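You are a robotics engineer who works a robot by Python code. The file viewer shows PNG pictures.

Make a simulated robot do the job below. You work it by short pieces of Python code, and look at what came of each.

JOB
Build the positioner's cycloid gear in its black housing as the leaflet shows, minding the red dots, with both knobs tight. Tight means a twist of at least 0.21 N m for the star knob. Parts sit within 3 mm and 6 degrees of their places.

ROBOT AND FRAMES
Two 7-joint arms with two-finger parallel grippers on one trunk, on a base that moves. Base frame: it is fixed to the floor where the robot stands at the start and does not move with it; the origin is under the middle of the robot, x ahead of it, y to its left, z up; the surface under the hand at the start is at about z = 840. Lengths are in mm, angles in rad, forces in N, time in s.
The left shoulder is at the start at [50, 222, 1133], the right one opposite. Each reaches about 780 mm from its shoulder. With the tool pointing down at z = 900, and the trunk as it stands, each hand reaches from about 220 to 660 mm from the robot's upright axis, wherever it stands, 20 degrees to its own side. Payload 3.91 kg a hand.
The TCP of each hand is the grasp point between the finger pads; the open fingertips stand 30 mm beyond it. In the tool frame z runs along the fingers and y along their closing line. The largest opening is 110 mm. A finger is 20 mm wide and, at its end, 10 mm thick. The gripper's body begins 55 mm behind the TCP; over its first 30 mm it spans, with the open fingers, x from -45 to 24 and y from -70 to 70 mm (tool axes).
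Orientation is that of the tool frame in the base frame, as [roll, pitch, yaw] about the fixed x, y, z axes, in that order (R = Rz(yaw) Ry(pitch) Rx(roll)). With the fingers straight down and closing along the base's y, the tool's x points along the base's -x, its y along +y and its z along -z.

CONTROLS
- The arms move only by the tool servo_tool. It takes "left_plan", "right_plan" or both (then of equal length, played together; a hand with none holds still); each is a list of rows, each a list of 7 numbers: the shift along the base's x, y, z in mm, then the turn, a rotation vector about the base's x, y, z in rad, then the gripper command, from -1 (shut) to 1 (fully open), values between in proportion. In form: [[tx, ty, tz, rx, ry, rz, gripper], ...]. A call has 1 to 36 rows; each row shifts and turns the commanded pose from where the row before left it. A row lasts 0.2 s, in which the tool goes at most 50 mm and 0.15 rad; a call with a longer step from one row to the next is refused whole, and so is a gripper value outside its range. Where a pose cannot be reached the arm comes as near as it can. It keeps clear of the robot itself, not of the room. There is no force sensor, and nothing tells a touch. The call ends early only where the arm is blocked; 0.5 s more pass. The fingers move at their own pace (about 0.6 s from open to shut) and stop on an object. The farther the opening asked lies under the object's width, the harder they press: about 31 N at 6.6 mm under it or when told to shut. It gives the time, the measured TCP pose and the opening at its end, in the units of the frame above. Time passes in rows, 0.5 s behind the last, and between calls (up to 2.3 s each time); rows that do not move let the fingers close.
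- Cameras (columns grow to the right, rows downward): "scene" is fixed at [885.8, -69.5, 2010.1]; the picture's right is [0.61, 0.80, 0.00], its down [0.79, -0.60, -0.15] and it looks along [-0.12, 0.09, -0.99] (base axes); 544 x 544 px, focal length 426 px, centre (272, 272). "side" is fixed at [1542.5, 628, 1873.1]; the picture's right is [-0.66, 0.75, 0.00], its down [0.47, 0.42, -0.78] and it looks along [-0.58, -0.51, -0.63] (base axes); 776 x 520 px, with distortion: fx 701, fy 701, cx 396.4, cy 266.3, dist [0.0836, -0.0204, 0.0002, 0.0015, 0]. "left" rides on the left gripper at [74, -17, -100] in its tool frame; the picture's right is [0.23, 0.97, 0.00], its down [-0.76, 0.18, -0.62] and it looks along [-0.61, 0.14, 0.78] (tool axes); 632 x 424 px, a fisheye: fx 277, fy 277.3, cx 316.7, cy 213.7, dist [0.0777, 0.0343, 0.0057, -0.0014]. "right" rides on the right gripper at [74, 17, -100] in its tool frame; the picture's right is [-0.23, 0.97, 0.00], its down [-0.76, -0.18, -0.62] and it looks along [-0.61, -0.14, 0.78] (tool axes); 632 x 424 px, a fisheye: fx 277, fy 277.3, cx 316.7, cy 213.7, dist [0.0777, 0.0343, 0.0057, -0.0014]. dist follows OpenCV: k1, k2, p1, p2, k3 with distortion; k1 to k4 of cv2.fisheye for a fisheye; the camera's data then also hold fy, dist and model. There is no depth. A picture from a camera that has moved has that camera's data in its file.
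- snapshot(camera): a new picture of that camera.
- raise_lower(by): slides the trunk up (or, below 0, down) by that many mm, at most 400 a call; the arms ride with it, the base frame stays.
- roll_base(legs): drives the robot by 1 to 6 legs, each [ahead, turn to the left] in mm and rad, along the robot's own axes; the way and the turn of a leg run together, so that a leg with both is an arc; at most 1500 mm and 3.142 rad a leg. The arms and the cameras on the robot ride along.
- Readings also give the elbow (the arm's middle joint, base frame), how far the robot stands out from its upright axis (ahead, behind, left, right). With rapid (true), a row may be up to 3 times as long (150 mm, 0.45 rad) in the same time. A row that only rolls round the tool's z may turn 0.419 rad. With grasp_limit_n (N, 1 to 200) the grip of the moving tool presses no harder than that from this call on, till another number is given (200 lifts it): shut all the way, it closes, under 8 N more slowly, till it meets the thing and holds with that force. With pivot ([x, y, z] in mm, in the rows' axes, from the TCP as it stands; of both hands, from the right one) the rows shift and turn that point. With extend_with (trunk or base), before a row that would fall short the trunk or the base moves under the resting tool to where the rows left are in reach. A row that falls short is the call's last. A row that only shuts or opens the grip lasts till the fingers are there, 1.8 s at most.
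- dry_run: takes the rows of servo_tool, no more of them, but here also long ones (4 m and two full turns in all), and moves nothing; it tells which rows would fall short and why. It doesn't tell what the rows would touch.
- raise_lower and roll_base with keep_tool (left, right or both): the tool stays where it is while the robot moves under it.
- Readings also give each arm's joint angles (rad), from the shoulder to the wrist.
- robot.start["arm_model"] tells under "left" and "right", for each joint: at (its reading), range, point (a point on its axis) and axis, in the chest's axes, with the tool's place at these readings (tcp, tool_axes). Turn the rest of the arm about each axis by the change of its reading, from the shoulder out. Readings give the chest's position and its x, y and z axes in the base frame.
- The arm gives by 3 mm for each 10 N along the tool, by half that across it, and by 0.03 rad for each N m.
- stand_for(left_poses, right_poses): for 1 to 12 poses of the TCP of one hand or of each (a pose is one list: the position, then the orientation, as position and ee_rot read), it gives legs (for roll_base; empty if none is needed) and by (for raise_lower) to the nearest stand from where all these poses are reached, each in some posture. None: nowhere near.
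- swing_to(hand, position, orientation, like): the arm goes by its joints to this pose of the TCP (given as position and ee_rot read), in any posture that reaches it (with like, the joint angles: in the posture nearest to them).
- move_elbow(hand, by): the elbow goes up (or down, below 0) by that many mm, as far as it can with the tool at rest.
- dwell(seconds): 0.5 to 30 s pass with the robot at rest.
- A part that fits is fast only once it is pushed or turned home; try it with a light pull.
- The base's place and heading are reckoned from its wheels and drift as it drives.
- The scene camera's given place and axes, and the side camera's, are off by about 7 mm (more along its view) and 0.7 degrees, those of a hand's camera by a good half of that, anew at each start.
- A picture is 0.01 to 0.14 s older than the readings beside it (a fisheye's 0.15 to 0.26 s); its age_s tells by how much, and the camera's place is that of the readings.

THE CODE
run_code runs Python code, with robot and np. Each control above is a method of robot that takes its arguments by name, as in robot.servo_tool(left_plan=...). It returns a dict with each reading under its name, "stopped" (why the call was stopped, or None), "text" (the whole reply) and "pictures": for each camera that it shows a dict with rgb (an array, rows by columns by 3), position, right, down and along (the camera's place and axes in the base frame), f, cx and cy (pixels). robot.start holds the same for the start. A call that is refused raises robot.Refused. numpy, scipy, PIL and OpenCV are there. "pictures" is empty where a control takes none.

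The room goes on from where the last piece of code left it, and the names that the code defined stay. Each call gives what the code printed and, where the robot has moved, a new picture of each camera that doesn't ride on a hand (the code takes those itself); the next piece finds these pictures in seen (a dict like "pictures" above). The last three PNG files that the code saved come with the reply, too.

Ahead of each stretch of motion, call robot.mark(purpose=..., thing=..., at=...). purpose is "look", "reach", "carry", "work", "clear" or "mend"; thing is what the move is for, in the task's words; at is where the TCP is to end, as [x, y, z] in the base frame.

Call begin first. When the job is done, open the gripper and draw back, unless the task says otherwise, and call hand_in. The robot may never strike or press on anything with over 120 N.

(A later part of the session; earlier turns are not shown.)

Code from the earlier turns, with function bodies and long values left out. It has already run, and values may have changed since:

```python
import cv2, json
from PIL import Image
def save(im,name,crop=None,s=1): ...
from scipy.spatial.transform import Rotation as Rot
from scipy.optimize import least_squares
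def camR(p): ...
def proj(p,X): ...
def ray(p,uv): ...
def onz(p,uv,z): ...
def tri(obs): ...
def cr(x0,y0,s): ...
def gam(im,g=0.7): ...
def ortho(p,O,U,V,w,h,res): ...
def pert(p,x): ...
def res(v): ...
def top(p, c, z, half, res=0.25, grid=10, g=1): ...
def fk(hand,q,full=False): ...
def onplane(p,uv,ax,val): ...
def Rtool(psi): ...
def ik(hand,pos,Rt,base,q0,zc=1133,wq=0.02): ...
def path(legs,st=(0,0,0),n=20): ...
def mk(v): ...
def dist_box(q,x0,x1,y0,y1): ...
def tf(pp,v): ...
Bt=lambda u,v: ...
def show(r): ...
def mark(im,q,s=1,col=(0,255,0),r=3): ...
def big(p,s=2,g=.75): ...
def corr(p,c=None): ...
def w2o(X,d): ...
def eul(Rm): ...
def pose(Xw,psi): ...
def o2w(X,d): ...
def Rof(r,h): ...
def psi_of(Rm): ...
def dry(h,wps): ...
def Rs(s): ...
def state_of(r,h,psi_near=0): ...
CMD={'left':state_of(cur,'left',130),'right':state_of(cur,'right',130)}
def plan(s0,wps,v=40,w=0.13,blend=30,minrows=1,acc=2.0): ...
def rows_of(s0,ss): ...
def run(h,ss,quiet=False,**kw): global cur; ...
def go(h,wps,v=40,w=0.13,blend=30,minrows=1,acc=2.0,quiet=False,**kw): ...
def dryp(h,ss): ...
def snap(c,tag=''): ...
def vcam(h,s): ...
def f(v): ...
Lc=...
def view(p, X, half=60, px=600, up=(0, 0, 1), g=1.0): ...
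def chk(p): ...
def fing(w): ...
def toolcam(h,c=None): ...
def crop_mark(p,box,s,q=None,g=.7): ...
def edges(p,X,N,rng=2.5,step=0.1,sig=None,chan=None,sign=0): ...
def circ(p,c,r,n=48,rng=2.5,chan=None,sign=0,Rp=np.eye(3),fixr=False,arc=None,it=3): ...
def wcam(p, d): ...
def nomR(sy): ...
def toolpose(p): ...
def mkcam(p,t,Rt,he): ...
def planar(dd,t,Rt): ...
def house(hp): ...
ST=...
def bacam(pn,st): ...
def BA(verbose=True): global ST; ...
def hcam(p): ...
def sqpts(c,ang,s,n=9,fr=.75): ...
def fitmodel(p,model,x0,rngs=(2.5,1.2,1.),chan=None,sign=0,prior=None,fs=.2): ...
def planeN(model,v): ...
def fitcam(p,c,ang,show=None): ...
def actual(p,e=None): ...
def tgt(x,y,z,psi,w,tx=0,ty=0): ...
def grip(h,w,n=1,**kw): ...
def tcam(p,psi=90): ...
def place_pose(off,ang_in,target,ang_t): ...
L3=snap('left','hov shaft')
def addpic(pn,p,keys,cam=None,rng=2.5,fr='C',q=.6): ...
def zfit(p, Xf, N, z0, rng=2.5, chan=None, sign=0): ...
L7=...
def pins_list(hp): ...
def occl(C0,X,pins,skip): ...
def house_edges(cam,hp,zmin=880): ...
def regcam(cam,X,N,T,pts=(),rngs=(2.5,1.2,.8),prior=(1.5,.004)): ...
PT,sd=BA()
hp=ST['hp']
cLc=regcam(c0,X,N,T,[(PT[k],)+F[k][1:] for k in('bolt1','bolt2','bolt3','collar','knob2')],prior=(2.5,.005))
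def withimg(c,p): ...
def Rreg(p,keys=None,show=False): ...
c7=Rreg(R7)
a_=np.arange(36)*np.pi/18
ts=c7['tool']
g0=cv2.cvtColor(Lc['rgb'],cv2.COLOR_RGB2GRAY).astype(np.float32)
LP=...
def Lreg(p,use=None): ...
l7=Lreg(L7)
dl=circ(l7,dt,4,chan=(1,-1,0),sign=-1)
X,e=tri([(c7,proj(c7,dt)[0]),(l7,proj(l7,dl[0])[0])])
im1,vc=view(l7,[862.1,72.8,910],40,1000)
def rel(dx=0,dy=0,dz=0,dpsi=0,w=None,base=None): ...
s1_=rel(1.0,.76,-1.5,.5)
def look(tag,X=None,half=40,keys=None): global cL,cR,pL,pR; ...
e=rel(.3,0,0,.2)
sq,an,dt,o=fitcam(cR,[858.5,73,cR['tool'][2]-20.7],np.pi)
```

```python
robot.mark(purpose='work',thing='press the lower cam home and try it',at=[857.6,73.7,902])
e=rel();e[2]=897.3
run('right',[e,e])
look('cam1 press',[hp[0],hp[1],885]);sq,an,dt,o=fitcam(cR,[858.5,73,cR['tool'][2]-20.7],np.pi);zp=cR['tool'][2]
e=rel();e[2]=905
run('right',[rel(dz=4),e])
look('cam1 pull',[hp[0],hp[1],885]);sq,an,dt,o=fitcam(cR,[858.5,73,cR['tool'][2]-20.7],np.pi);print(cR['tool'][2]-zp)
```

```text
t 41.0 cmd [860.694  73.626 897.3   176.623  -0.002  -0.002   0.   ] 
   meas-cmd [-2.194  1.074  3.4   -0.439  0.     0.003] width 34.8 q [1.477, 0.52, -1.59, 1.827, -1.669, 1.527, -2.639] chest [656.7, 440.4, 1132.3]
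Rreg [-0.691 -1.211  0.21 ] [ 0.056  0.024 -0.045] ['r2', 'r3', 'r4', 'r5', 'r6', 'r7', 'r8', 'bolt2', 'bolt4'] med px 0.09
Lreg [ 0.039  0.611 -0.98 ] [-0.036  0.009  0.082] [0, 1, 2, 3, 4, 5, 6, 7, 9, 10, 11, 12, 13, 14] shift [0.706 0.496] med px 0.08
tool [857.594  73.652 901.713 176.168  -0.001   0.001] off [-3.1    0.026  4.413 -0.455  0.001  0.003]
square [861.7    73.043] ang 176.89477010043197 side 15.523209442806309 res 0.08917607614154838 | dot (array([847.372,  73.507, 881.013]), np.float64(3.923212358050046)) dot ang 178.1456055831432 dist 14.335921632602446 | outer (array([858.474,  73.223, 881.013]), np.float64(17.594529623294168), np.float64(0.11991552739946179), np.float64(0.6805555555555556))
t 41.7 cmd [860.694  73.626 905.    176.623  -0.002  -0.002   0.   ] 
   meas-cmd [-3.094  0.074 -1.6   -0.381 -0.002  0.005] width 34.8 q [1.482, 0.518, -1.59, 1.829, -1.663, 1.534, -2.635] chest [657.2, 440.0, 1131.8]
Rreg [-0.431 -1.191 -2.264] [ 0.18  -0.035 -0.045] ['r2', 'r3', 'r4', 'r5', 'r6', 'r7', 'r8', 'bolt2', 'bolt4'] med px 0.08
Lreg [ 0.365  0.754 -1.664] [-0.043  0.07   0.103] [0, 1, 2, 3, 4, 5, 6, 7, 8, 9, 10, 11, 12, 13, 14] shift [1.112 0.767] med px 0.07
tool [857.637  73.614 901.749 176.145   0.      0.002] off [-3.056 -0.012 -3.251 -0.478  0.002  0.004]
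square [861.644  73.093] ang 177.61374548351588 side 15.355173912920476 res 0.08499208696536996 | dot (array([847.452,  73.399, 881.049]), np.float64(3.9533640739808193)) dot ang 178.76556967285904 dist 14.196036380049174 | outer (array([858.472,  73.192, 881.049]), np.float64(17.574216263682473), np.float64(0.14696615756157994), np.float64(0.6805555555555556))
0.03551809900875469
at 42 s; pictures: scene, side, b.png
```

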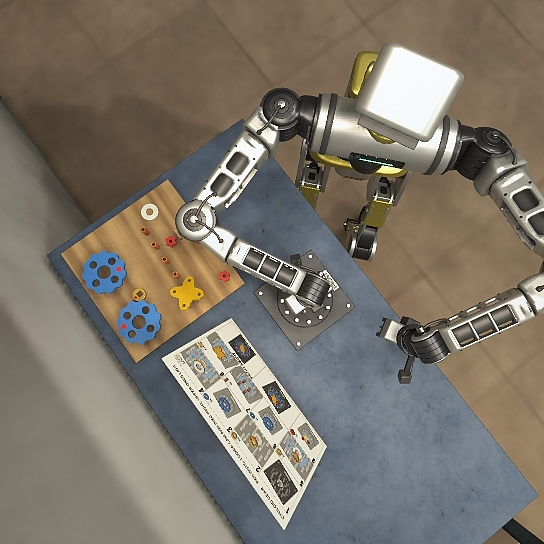

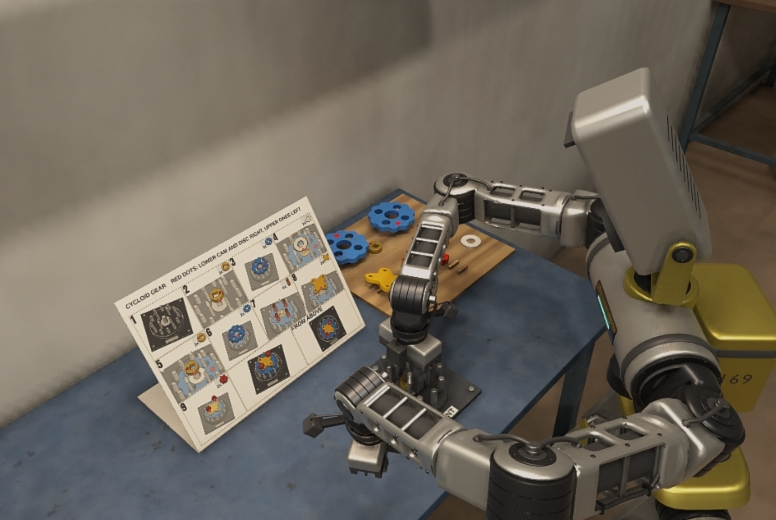

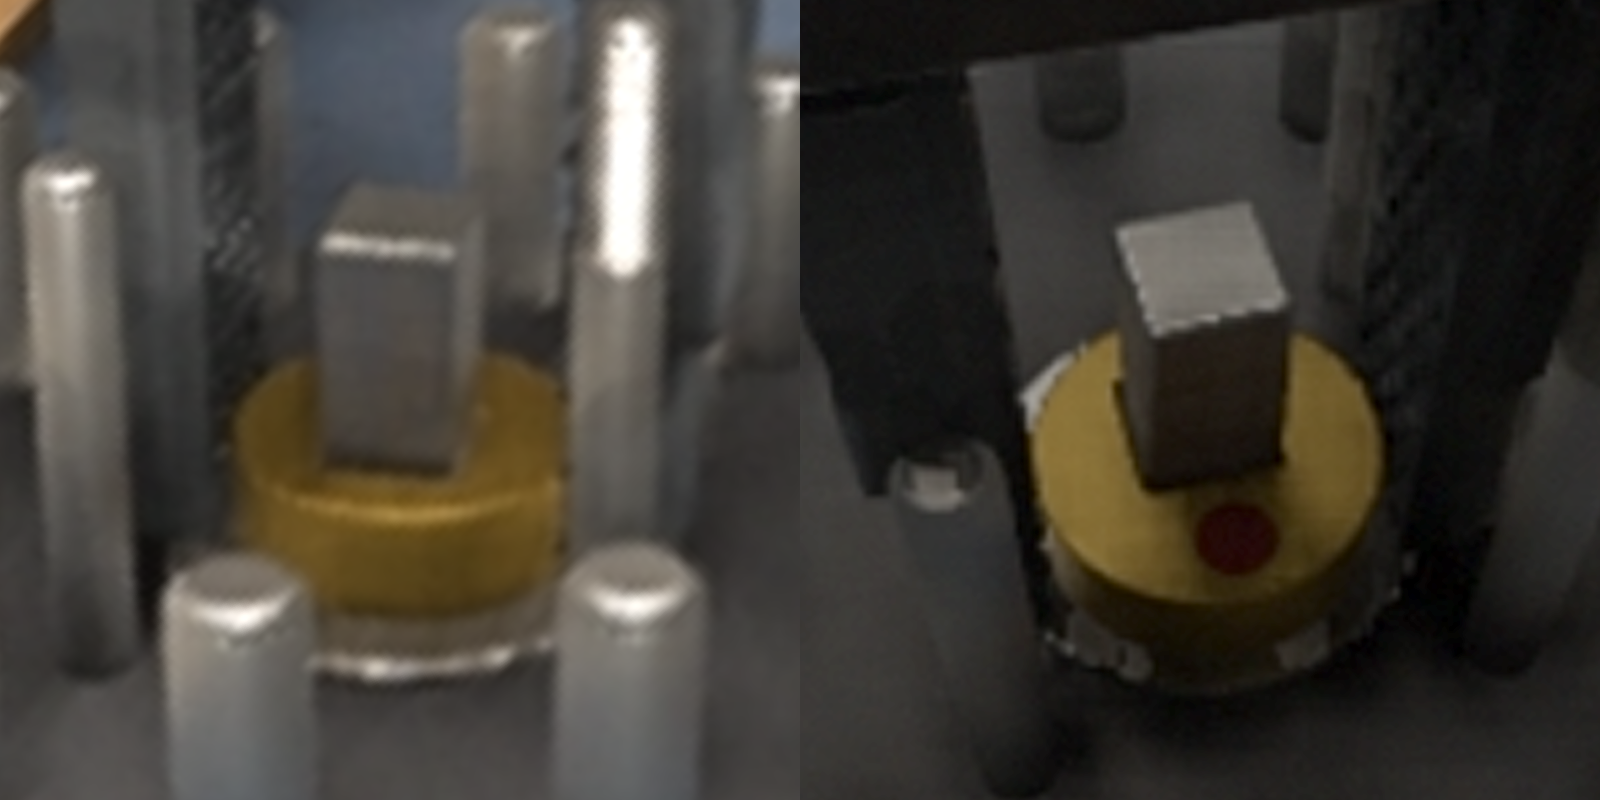

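```python
for k in('discA','discA dot','discB','discB dot','cam1dot','cam2dot','washer','knob1','sl1'):print(k,PT[k])
def disc_from(nm):
    Hs=np.array([PT['disc%s%d'%(nm,j)] for j in range(4)]);c=(Hs.mean(0)*4+PT['disc'+nm])/5
    an=np.angle(np.sum(((Hs[:,0]-c[0])+1j*(Hs[:,1]-c[1]))*np.exp(-1j*(np.pi/4+np.arange(4)*np.pi/2))));return c,an
cA,aA=disc_from('A');print(cA,np.degrees(aA))
OFF=np.array([-1.5,.6,.5,-.2,0,0])
gA=cA[:2]+35.5*np.array([np.cos(aA),np.sin(aA)])
robot.mark(purpose='clear',thing='lower cam',at=[857.6,73.7,985])
o1=rel(dz=-3,w=47)
w1=o1.copy();w1[2]=982
h=tgt(gA[0],gA[1],932,np.degrees(aA)-90,48);w2=h.copy();w2[2]=982;w2[:4]+=(w1-h)[:4]*.12
ss=plan(o1,[w1,w2,h],blend=[14,50],v=45,w=.145);t=dryp('right',np.r_[[o1,o1],ss]);print(len(ss),t,ss[:6,:4])
if 'every row' in t:
    run('right',np.r_[[o1,o1],ss[:3]],quiet=True) if False else None
    robot.mark(purpose='reach',thing='lower disc',at=[gA[0],gA[1],906])
    run('right',np.r_[[o1,o1],ss])
    R8=snap('right','hov discA');L8=snap('left','cam1 in');c8=hcam(R8);print(actual(R8)-CMD['right'][:6])
    im=big(R8);mark(im,proj(c8,list(PT.values())),2);Image.fromarray(im).save('a.png')
    Image.fromarray(view(Lreg(L8),[hp[0],hp[1],885],45,700)[0]).save('b.png')
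```

```text
discA [ 469.226 -301.543  879.556]
discA dot [ 487.463 -266.047  879.577]
discB [ 634.067 -307.498  879.756]
discB dot [ 619.22  -344.518  880.224]
cam1dot [570.409 -52.64  859.558]
cam2dot [ 571.934 -279.792  859.772]
washer [ 401.665 -109.319  852.103]
knob1 [ 510.025 -112.661  868.564]
sl1 [ 445.243 -150.584  889.042]
[ 469.285 -301.513  879.589] 62.86712248214274
29 every row is in reach [[860.694  73.626 912.863 176.623]
 [860.694  73.626 945.452 176.623]
 [855.178  68.547 981.088 173.619]
 [840.449  54.984 982.373 165.597]
 [825.721  41.421 982.644 157.575]
 [810.993  27.859 982.916 149.553]]
t 48.4 cmd [ 486.975 -270.52   931.5    -26.933    0.       0.      48.   ] 
   meas-cmd [-1.575 -2.08   2.2   -0.282 -0.001  0.003] width 46.7 q [1.491, 1.255, -1.497, 1.014, -1.593, 1.555, -0.642] chest [656.8, 439.7, 1136.2]
[-1.83  -1.834  1.729 -0.3   -0.002  0.004]
Lreg [ 0.829  0.938 -1.405] [-0.109  0.08   0.13 ] [0, 1, 2, 3, 4, 5, 6, 8, 9, 10, 11, 12, 13, 14] shift [0.999 0.879] med px 0.06
at 48 s; pictures: scene, side, a.png, b.png
```

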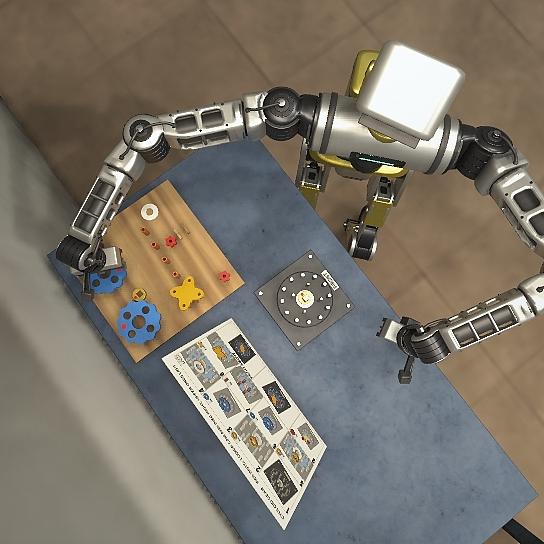

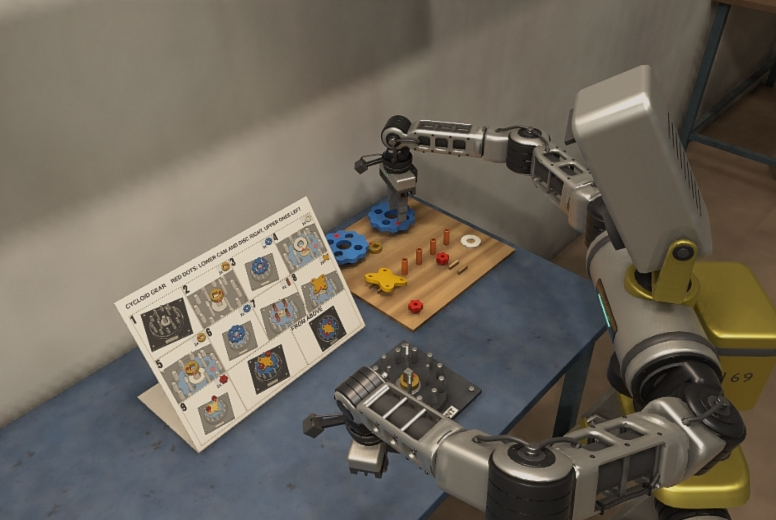

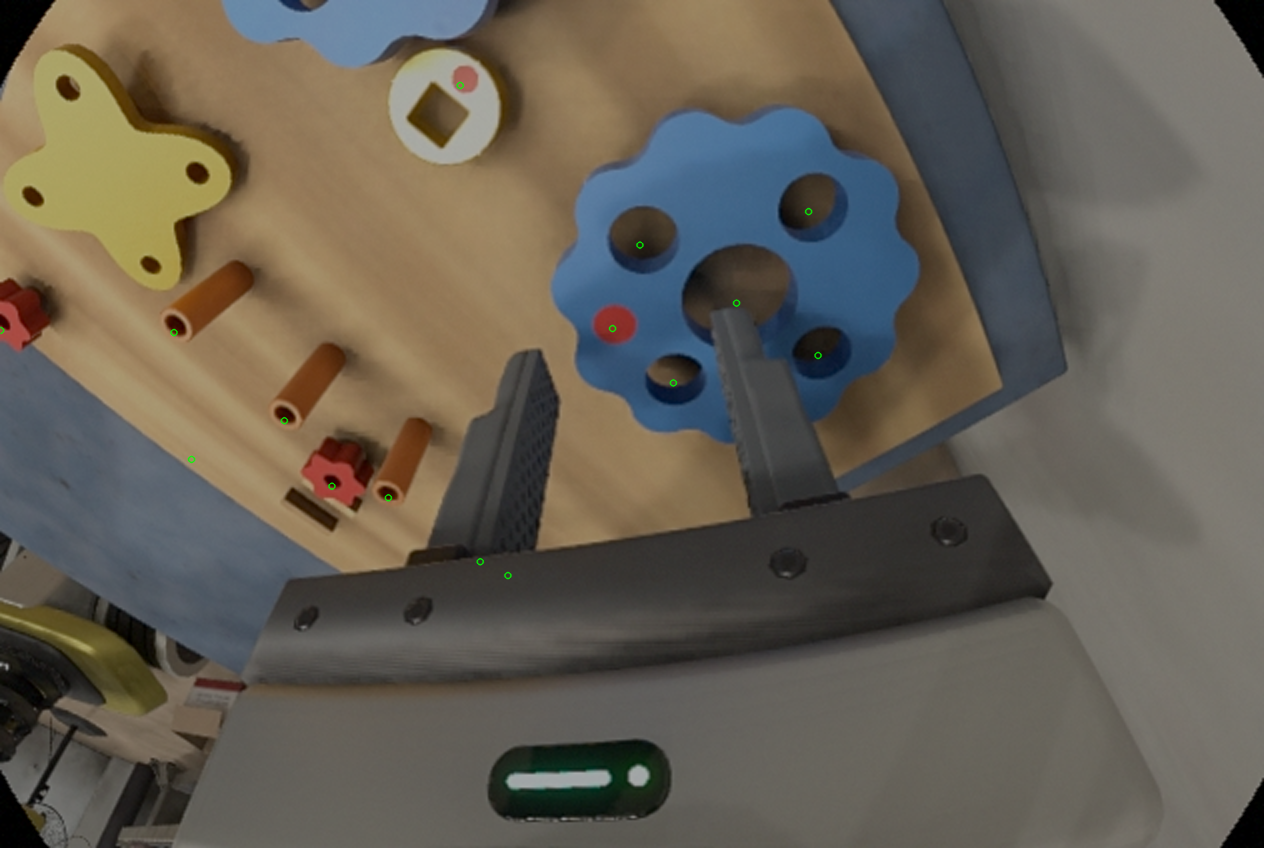

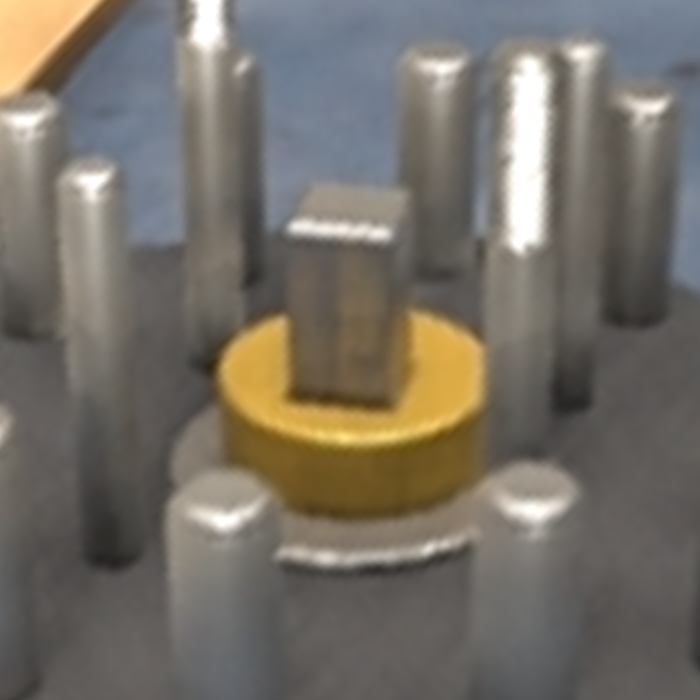

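```python
cc=pert(c8,np.r_[-2.0,0.2,0,0,0,0])
addpic('R8',R8,['discA','discA0','discA1','discA2','discA3','discA dot','cam2dot','sl2','sl3','sl4','knob1'],cam=cc,rng=3)
PT,sd=BA();hp=ST['hp']
c8=bacam('R8',ST);a8=actual(R8,ST['eR8']);print('actual',a8,a8-CMD['right'][:6])
cA,aA=disc_from('A');print(cA,np.degrees(aA))
# rim profile
th=np.radians(np.arange(0,360,2.));U=np.c_[np.cos(th+aA),np.sin(th+aA),0*th]
r0=56.3-2.7*np.cos(11*th)
off,st,_=edges(c8,cA+U*r0[:,None],U,3,chan=(-1,0,1),sign=-1);rr=r0+off
import matplotlib;matplotlib.use('Agg');import matplotlib.pyplot as plt
ph=(np.degrees(th)+360/22)%(360/11)-360/22
far=(U[:,:2]@(cA[:2]-c8['position'][:2])>0)&(st>5)
fig,ax=plt.subplots(2,1,figsize=(11,7));ax[0].plot(np.degrees(th),rr,'.-');ax[0].grid();ax[1].plot(ph[far],rr[far],'.');ax[1].grid();plt.savefig('a.png');plt.close()
```

```text
R8 ['discA r18.4', 'discA0 r10.4', 'discA1 r10.4', 'discA2 r10.4', 'discA3 r10.4', 'discA dot r6.9', 'cam2dot r4.0', 'sl2 r4.1', 'sl3 r4.1', 'knob1 r3.9']
he_right [ 5.426  1.473 -2.926 -0.002  0.002  0.001] sd [0.245 0.206 0.431 0.001 0.001 0.001]
he_left [-0.305 -1.379  2.211 -0.    -0.     0.003] sd [0.822 0.709 0.944 0.001 0.002 0.001]
A [-12.886  18.897  -0.028] sd [0.673 0.693 0.001]
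B [ 0.38   0.63  -0.001] sd [0.423 0.425 0.001]
hp [861.618  72.973  -0.032  62.01  901.022  35.586 938.748 919.037 868.187] sd [0.272 0.289 0.001 0.098 0.544 0.074 0.565 0.546 0.604]
S 42 med 0.10 [ 1.663 -0.785  0.506] [-0.376 -0.765  0.126] []
D 26 med 0.06 [ 1.599  0.829 -4.195] [-0.229 -0.09   0.224] []
L 20 med 0.10 [ 0.237  0.118 -0.024] [ 0.028 -0.034  0.007] []
R 18 med 0.09 [-0.261 -0.118  0.11 ] [ 0.042 -0.003  0.014] []
Ra 38 med 0.08 [-0.044 -0.093  0.235] [-0.035  0.021 -0.024] []
La 4 med 0.13 [ 0.059  0.119 -0.091] [ 0.022 -0.009  0.018] []
Rb 36 med 0.08 [-0.419  0.523  0.305] [-0.007  0.055 -0.094] []
Lb 7 med 0.08 [-0.348 -0.051  0.078] [-0.015  0.054 -0.038] []
R1 12 med 0.10 [ 0.551 -0.415  0.155] [-0.072  0.03   0.094] []
R3 16 med 0.17 [ 0.276 -0.464  0.751] [-0.029 -0.097 -0.022] []
R2 3 med 0.11 [ 0.56  -0.36  -0.983] [ 0.023 -0.016  0.014] []
R7 14 med 0.09 [ 0.359  0.584 -0.239] [ 0.03  -0.003  0.013] []
R4 10 med 0.18 [-0.88  -0.333 -0.78 ] [ 0.033  0.027 -0.2  ] []
R8 10 med 0.09 [-0.246  0.69   0.139] [ 0.121 -0.036  0.257] []
actual [ 484.899 -271.663  933.368  -26.975    0.001    0.003] [-2.076 -1.143  1.868 -0.042  0.001  0.003]
[ 469.222 -302.334  879.398] 62.875137436492786
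Traceback (most recent call last):
  File "code41", line 11, in <module>
    import matplotlib;matplotlib.use('Agg');import matplotlib.pyplot as plt
    ^^^^^^^^^^^^^^^^^
ModuleNotFoundError: No module named 'matplotlib'
at 48 s; pictures: none, as the robot has not moved
```

```python
ph=(np.degrees(th)+360/22)%(360/11)-360/22
far=(U[:,:2]@(cA[:2]-c8['position'][:2])>0)&(st>5)
for a in np.arange(0,17,2):
    m=far&(np.abs(np.abs(ph)-a)<1);print(a,np.median(rr[m]).round(2),m.sum())
# cycloid: pins R=62, e=3, offset
t_=np.linspace(0,2*np.pi,2200,endpoint=False)
def cyc(off_):
    z=62*np.exp(1j*t_)-3*np.exp(12j*t_);dz=1j*62*np.exp(1j*t_)-36j*np.exp(12j*t_);n=-1j*dz/np.abs(dz);return z-off_*n,n
zc,nc=cyc(5.9);print([(a,round(float(np.interp(a,np.degrees(np.angle(zc[:101])),np.abs(zc[:101]))),2)) for a in range(0,17,2)])
def Rdisc(v): return Rot.from_rotvec([v[4],v[5],0]).as_matrix()@Rot.from_rotvec([0,0,v[3]]).as_matrix()
def disc_model():
    X=[];N=[]
    def c_(c,r,n):
        for a in np.arange(n)*2*np.pi/n:X.append([c[0]+r*np.cos(a),c[1]+r*np.sin(a),0]);N.append([np.cos(a),np.sin(a),0])
    c_((0,0),18.35,48)
    for j in range(4):a=np.pi/4+j*np.pi/2;c_((35.55*np.cos(a),35.55*np.sin(a)),10.35,32)
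    for z,n in zip(zc[::14],nc[::14]):X.append([z.real,z.imag,0]);N.append([-n.real,-n.imag,0])
    return np.array(X),np.array(N)   # N points into the material
DX,DN=disc_model()
def bluemask(cam,X):
    q=proj(cam,X).astype(np.float32);v=cv2.remap(cam['rgb'],q[None,:,0],q[None,:,1],cv2.INTER_LINEAR)[0].astype(float)
    return (v[:,2]>1.45*v[:,0])&(v[:,2]>30)
def fitdisc(cams,v0,sig=(5,5,5,.1,.05,.05),rngs=(2.5,1.3,.9),quiet=False):
    v=np.array(v0,float)
    for rg in rngs:
        Rm=Rdisc(v);X=v[:3]+DX@Rm.T;N=DN@Rm.T;T=np.cross(N,Rm[:,2]);ob=[]
        for c in cams:
            off,st,q=edges(c,X,N,rg,chan=(0,.4,1),sign=1);ok=(st>3)&bluemask(c,X+N*(off[:,None]+1.5));ob.append((c,ok,q))
        def f(w):
            X2=w[:3]+DX@Rdisc(w).T;r=[]
            for c,ok,q in ob:
                a=proj(c,X2[ok]);t=proj(c,X2[ok]+T[ok]*.5)-a;t/=np.linalg.norm(t,axis=1,keepdims=True);dq=q[ok]-a;r.append((dq[:,0]*t[:,1]-dq[:,1]*t[:,0])/.35)
            return np.concatenate(r+[(w-v0)/sig])
        s=least_squares(f,v,loss='cauchy',x_scale='jac');v=s.x
    if not quiet:print('disc',v[:3],'yaw %.2f'%np.degrees(v[3]),'tilt deg',np.degrees(v[4:]),'n',[int(o[1].sum()) for o in ob],'med px %.2f'%(np.median(np.abs(s.fun))*.35))
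    return v
v=fitdisc([c8],np.r_[cA,aA,0,0]);v=fitdisc([c8],np.r_[cA,aA,0,0],sig=(5,5,5,.1,1e-4,1e-4))
im=top(c8,cA,cA[2],65,.125,10,.8);Q=v[:3]+DX@Rdisc(v).T
mark(im,np.c_[(Q[:,1]-cA[1]+65)/.125,(Q[:,0]-cA[0]+65)/.125],r=1.5);Image.fromarray(im).save('a.png')
```

```text
0 53.0 4
2 53.3 8
4 53.81 8
6 55.21 9
8 56.34 9
10 57.49 9
12 58.18 10
14 58.55 11
16 58.82 8
[(0, 53.1), (2, 53.36), (4, 54.17), (6, 55.48), (8, 56.81), (10, 57.82), (12, 58.51), (14, 58.93), (16, 59.1)]
disc [ 468.881 -302.194  878.907] yaw 62.88 tilt deg [0.145 0.485] n [278] med px 0.17
disc [ 468.969 -302.197  879.141] yaw 62.89 tilt deg [0.    0.001] n [277] med px 0.19
at 48 s; pictures: a.png
```

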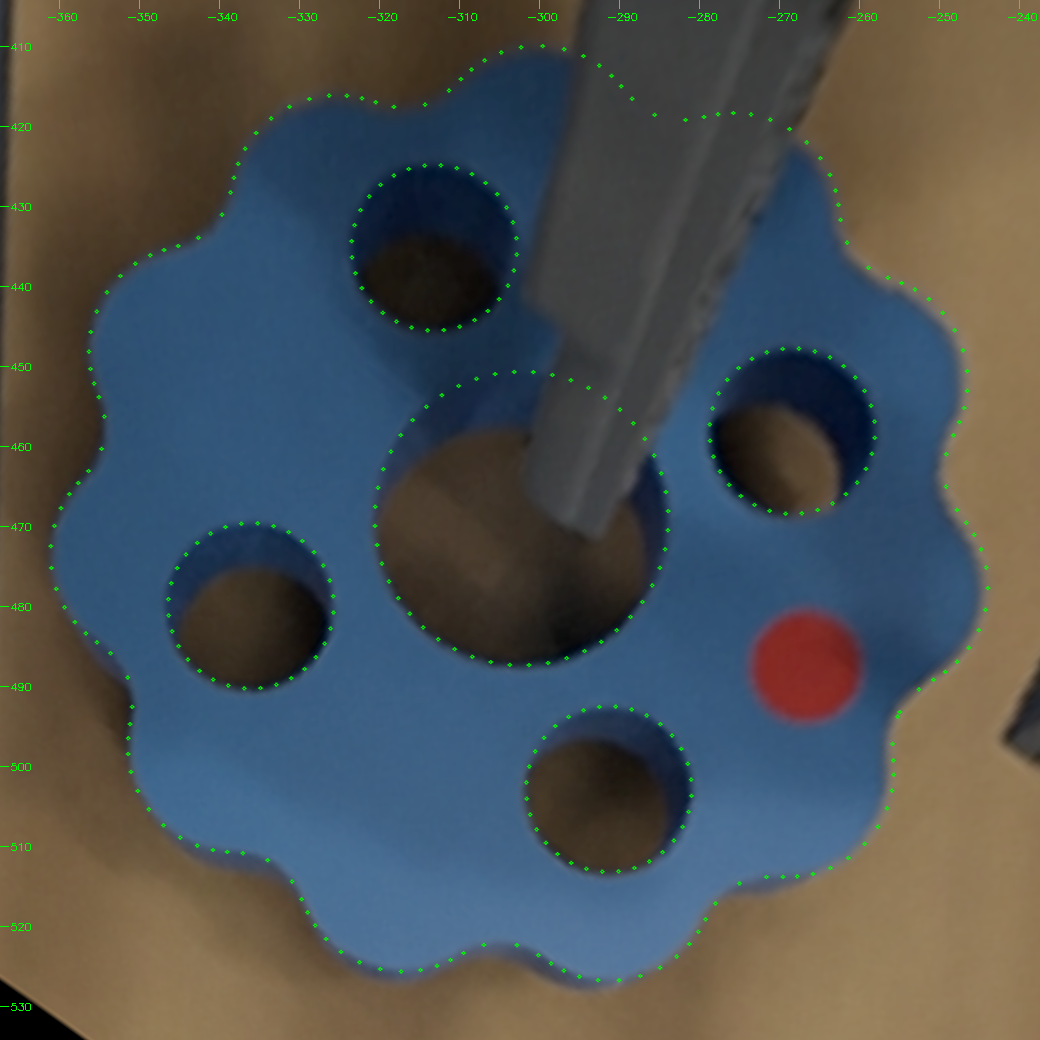

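```python
zc,nc=cyc(6.15);DX,DN=disc_model()
vA=fitdisc([c8],np.r_[cA,aA,0,0],sig=(5,5,.3,.1,1e-4,1e-4))
OFF=a8-CMD['right'][:6];OFF[2]=1.4;OFF[4:]=[0,.002]
gA=vA[:2]+35.85*np.array([np.cos(vA[3]),np.sin(vA[3])])
g=tgt(gA[0],gA[1],vA[2]+32-5.5,np.degrees(vA[3])-90,48)
go('right',[g],v=12,acc=1.5)
R9=snap('right','at discA')
def disc_in_hand(p,v0,**kw): return fitdisc([tcam(p)],v0,**kw)
vh=disc_in_hand(R9,np.r_[35.85,0,-26.5,np.pi,0,0],sig=(5,5,5,.1,.005,.005))
save(gam(R9['rgb']),'a.png',(216,60,516,280),4)
```

```text
disc [ 469.225 -302.309  879.631] yaw 62.88 tilt deg [-0.  0.] n [278] med px 0.14
t 49.6 cmd [ 487.643 -269.257  904.731  -27.077    0.      -0.002   48.   ] 
   meas-cmd [-1.243 -0.843  1.969 -0.024 -0.003  0.006] width 46.7 q [1.426, 1.253, -1.508, 1.021, -1.574, 1.484, -0.634] chest [656.9, 439.7, 1136.2]
disc [ 35.968  -0.001 -27.565] yaw 180.21 tilt deg [-0.172  0.179] n [277] med px 0.17
at 50 s; pictures: scene, side, a.png
```

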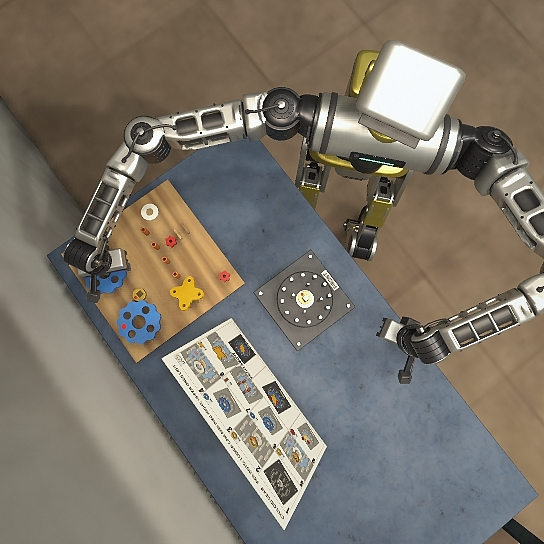

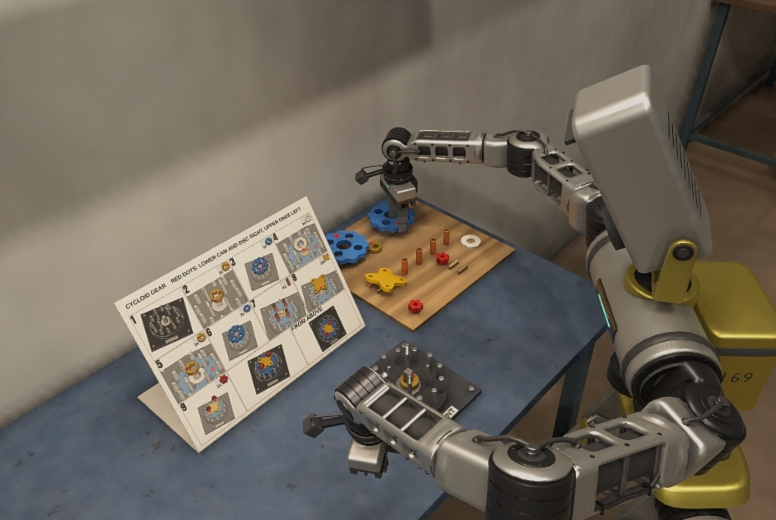

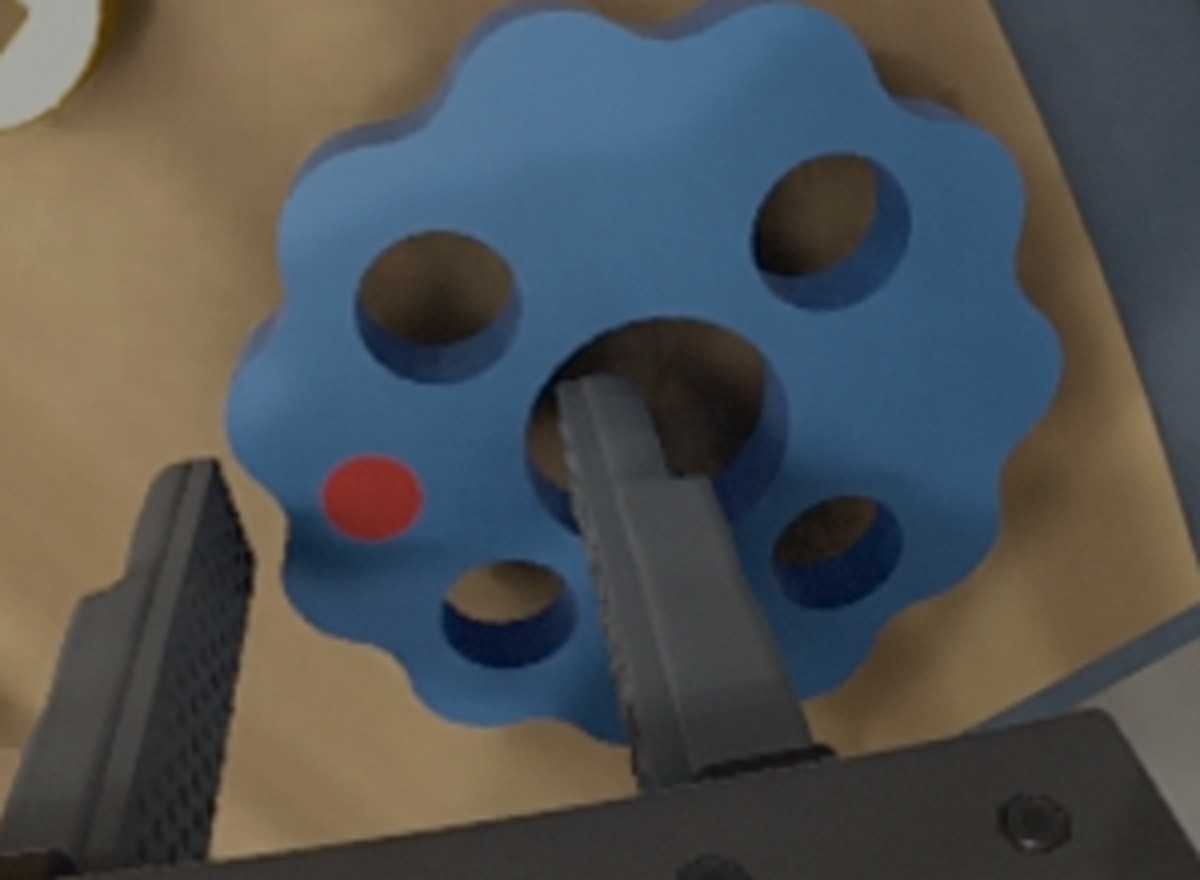

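```python
g=rel(dz=-1.8);e=rel(w=0,base=g)
run('right',[g,g,e])
R10=snap('right','grip discA');vh=disc_in_hand(R10,np.r_[35.85,0,-26,np.pi,0,0])
robot.mark(purpose='carry',thing='lower disc into the ring of pins',at=[822.6,74.2,934])
go('right',[rel(dz=25)],v=15)
R11=snap('right','lift discA');vh=disc_in_hand(R11,vh)
Image.fromarray(np.hstack([crop_mark(p,(230,50,500,260),3) for p in(R10,R11)])).save('a.png')
```

```text
t 50.5 cmd [ 487.643 -269.257  902.931  -27.077    0.      -0.002    0.   ] 
   meas-cmd [-0.943 -0.043  0.969  0.09  -0.004 -0.003] width 40.3 q [1.419, 1.26, -1.506, 1.026, -1.567, 1.471, -0.639] chest [656.9, 439.6, 1136.2]
disc [ 35.482  -0.488 -24.705] yaw 179.91 tilt deg [-0.672  0.342] n [272] med px 0.18
t 51.8 cmd [ 487.643 -269.257  927.931  -27.077    0.      -0.002    0.   ] 
   meas-cmd [-1.343 -0.443  1.869 -0.138  0.001 -0.001] width 40.2 q [1.471, 1.265, -1.484, 1.037, -1.59, 1.546, -0.63] chest [657.7, 439.5, 1135.1]
disc [ 35.611  -0.694 -24.407] yaw 179.65 tilt deg [-0.59   0.309] n [245] med px 0.23
at 52 s; pictures: scene, side, a.png
```

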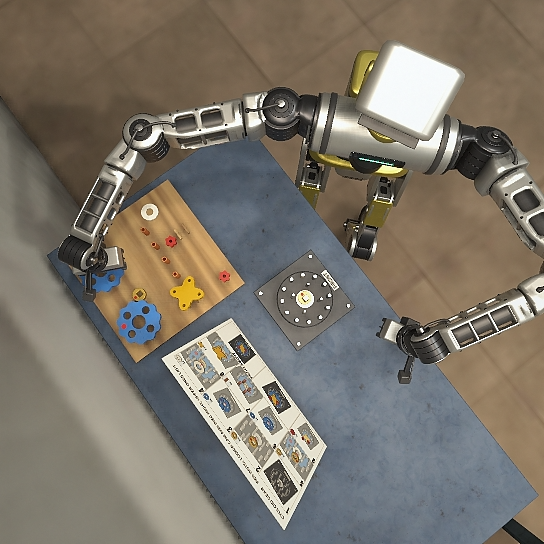

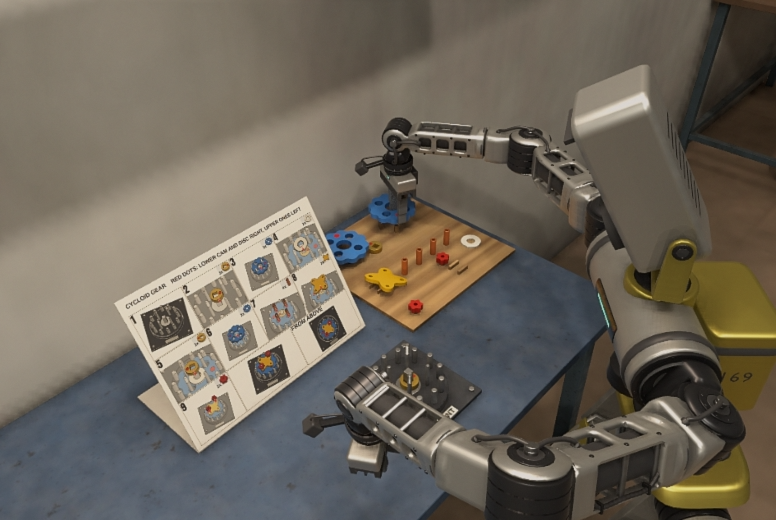

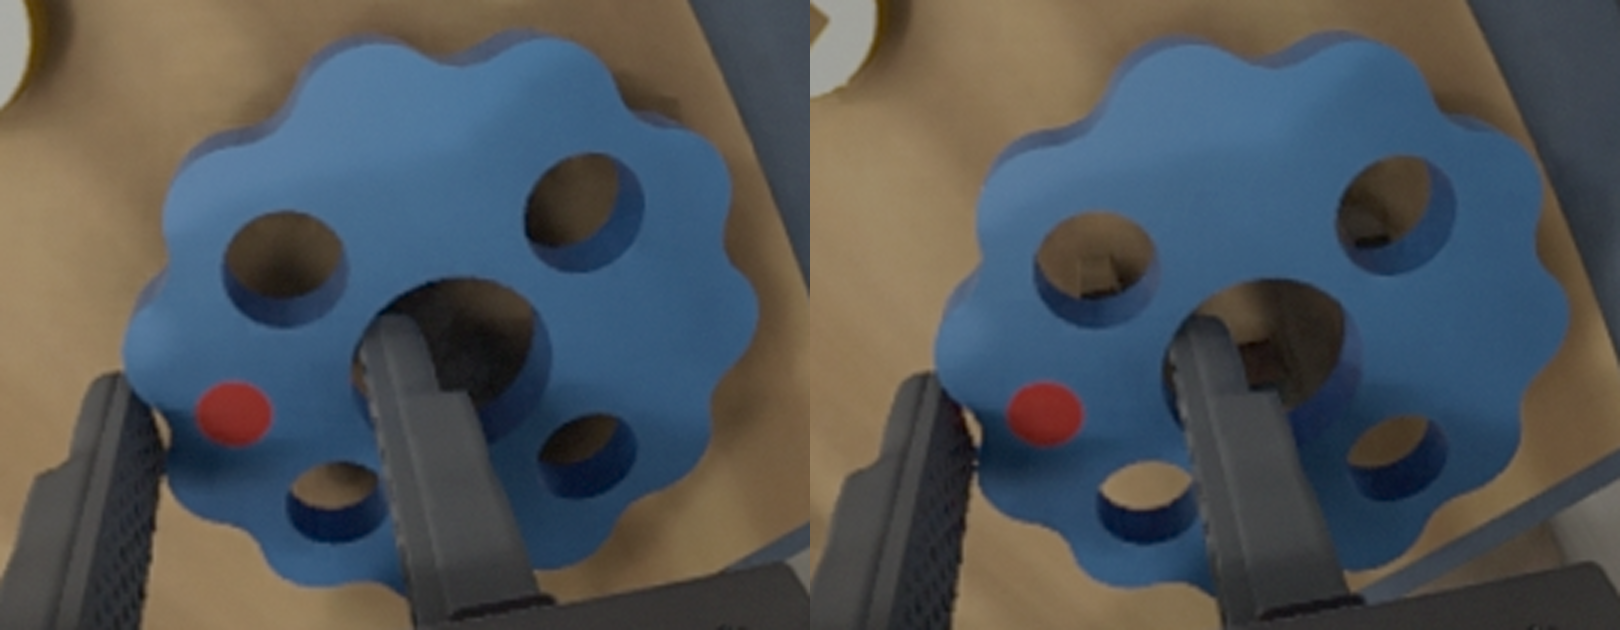

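```python
OFF=np.array([-1.7,.4,.8,-.25,-.001,-.002])
uh=np.array([np.cos(hp[2]),np.sin(hp[2])])
ctr=hp[:2]-3*uh
pp=place_pose(vh[:3],vh[3],[ctr[0],ctr[1],939+4+12],np.pi+hp[2]);print(pp)
h=tgt(*pp,0);a=CMD['right']
w1=a+(h-a)*.12;w1[2]=958
w2=a+(h-a)*.8;w2[2]=986
ss=plan(a,[w1,w2,h],blend=[40,60],v=32,w=.13,acc=3);t=dryp('right',ss);print(len(ss),t)
if 'every row' in t:
    run('right',ss)
    look('discA hover',[hp[0],hp[1],925],75)
    Image.fromarray(big(pR)).save('a.png')
```

```text
[823.039  74.701 979.407  88.493]
19 every row is in reach
t 56.1 cmd [824.739  74.301 978.607  88.743   0.001   0.002   0.   ] 
   meas-cmd [-1.339 -1.601  1.493  0.066  0.     0.002] width 40.2 q [1.614, 0.63, -1.487, 1.962, -1.496, 1.662, -1.087] chest [657.1, 439.2, 1130.3]
Rreg [ 0.303 -0.409 -1.026] [-0.078  0.052  0.042] ['r1', 'r2', 'r3', 'r4', 'r5', 'p0', 'bolt1'] med px 0.10
Lreg [ 0.672  0.24  -1.394] [-0.009 -0.003  0.119] [0, 1, 2, 3, 4, 5, 6, 7, 8, 10, 11, 12, 13] shift [0.804 1.446] med px 0.08
tool [822.988  72.687 979.491  88.786  -0.001   0.005] off [-1.751 -1.614  0.884  0.044 -0.002  0.003]
at 56 s; pictures: scene, side, b.png, a.png
```

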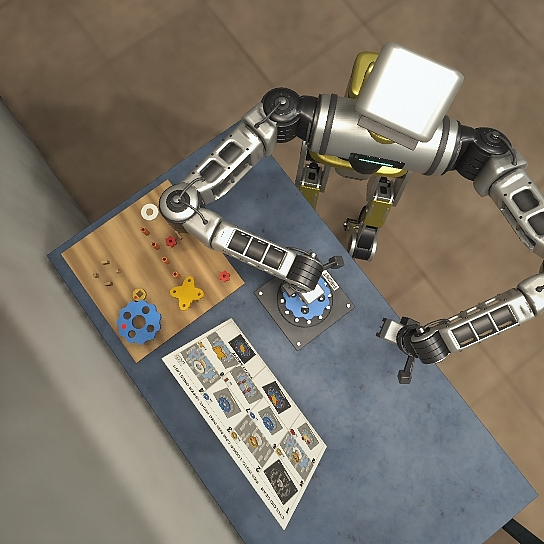

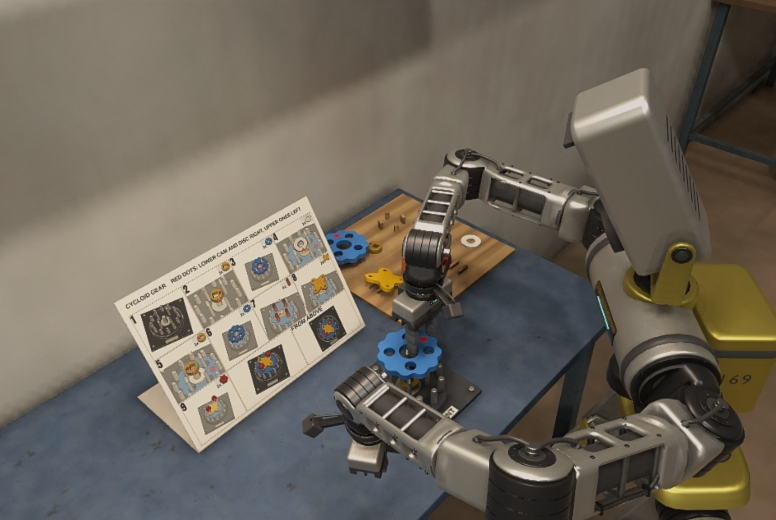

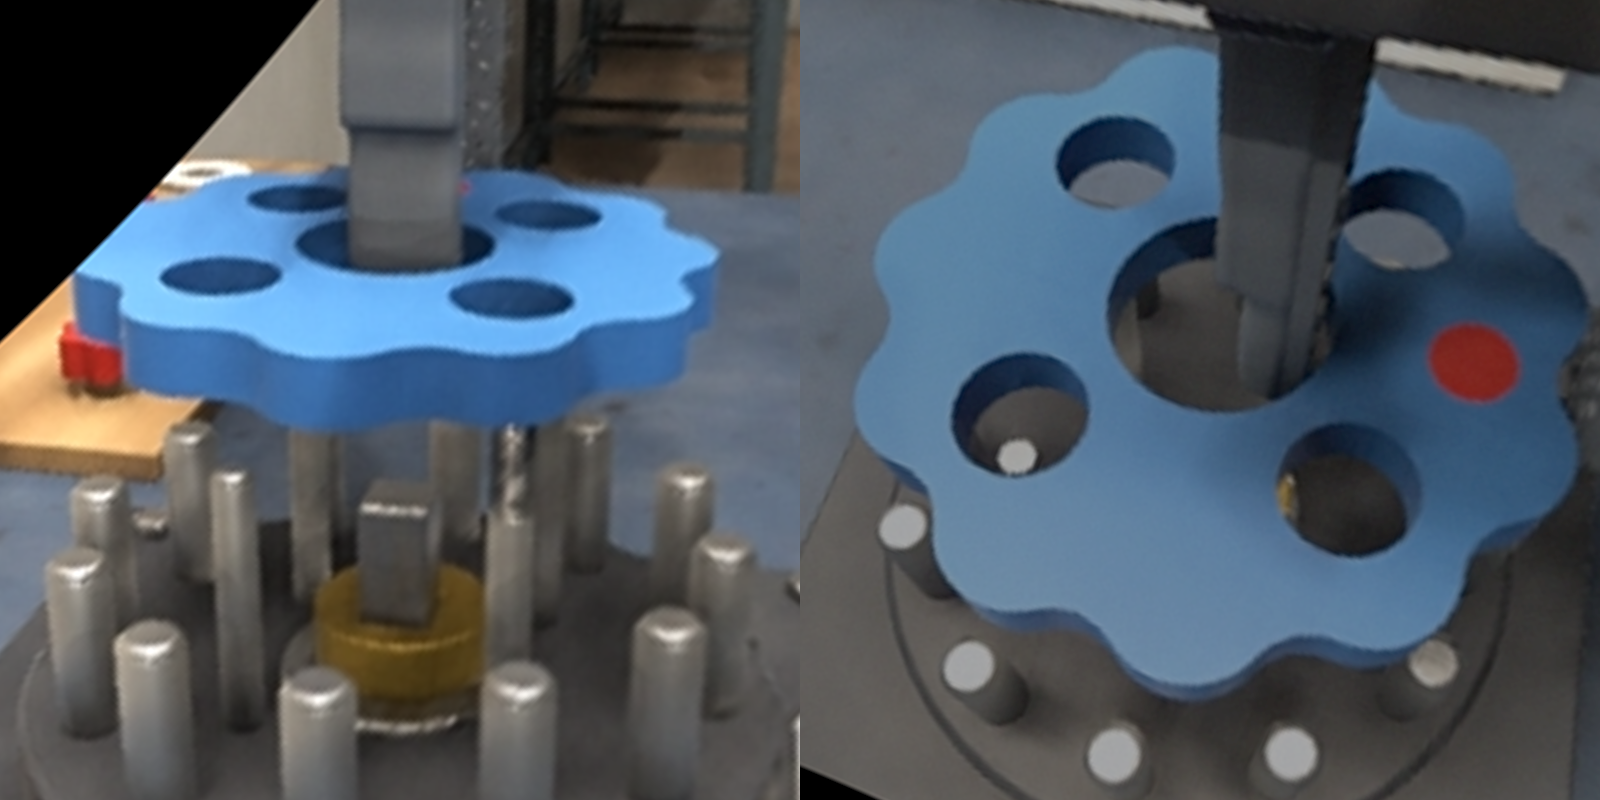

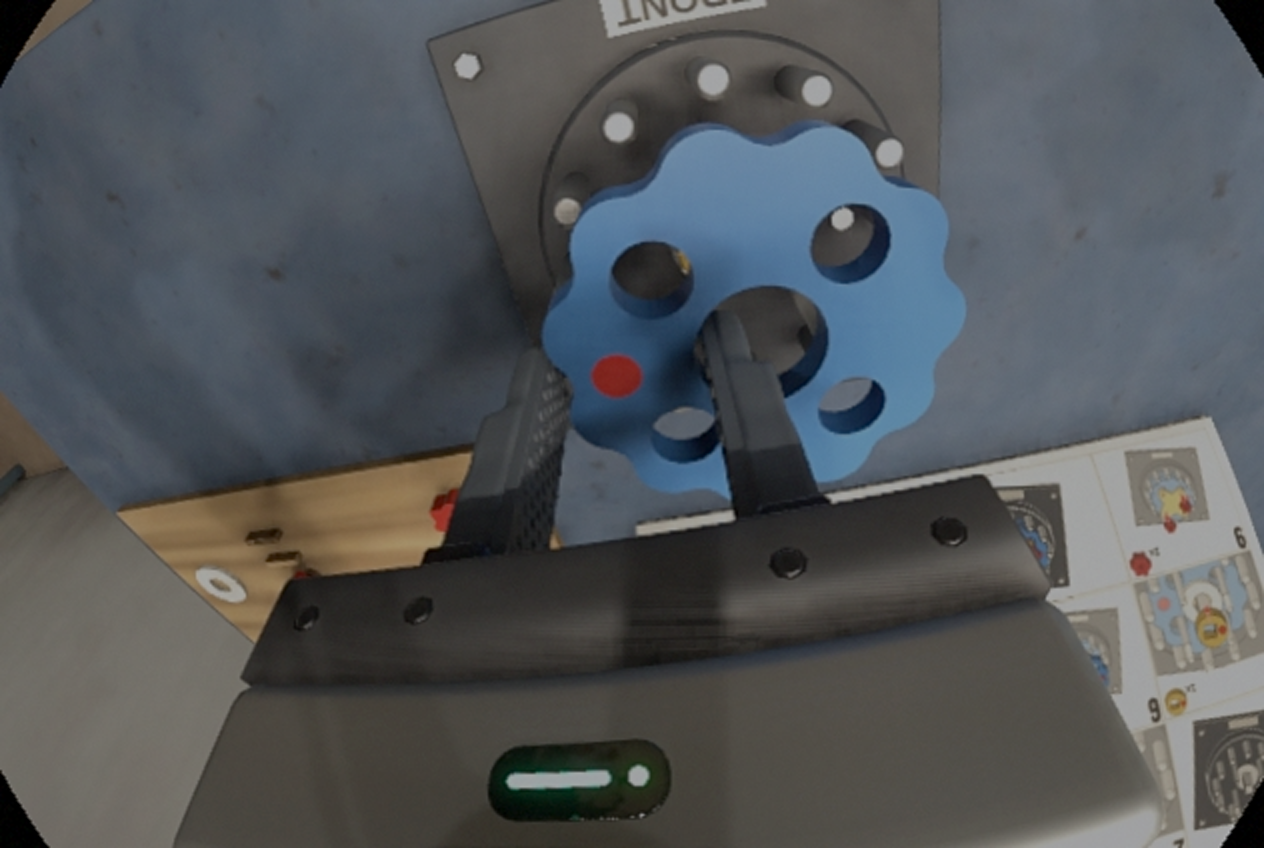

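```python
def disc_now(vh,yaw_t,ctr,cams=None):
    ts=cR['tool'];Rz=Rs(ts)@Rtool(90).T
    v0=np.r_[ts[:3]+Rz@vh[:3],vh[3]+np.radians(ts[3]-90),0,0]
    v1=fitdisc([cR],v0);v2=fitdisc([cL],v1,sig=(1,1,1,.01,.01,.01));v=fitdisc([cR,cL],v1)
    print('err xy',v[:2]-ctr,'yaw',np.degrees((v[3]-yaw_t+np.pi)%(2*np.pi)-np.pi),'bottom',v[2]-12,'rel TCP',v[:3]-ts[:3]);return v
v=disc_now(vh,np.pi+hp[2],ctr)
im1,vc=view(cL,v[:3],70,1000);Q=v[:3]+DX@Rdisc(v).T;mark(im1,proj(vc,Q),r=1.2);mark(im1,proj(vc,Q-[0,0,12]),r=1,col=(255,255,0));Image.fromarray(im1).save('a.png')
```

```text
disc [858.531  71.085 954.594] yaw 178.38 tilt deg [-0.537  0.626] n [284] med px 0.15
disc [856.574  71.168 953.905] yaw 178.15 tilt deg [-0.636  0.968] n [268] med px 0.04
disc [858.559  71.112 954.526] yaw 178.35 tilt deg [-0.68   0.745] n [284, 267] med px 0.10
err xy [-0.06  -1.958] yaw 0.2025286768876665 bottom 942.5261457017402 rel TCP [ 35.572  -1.575 -24.965]
at 56 s; pictures: a.png
```

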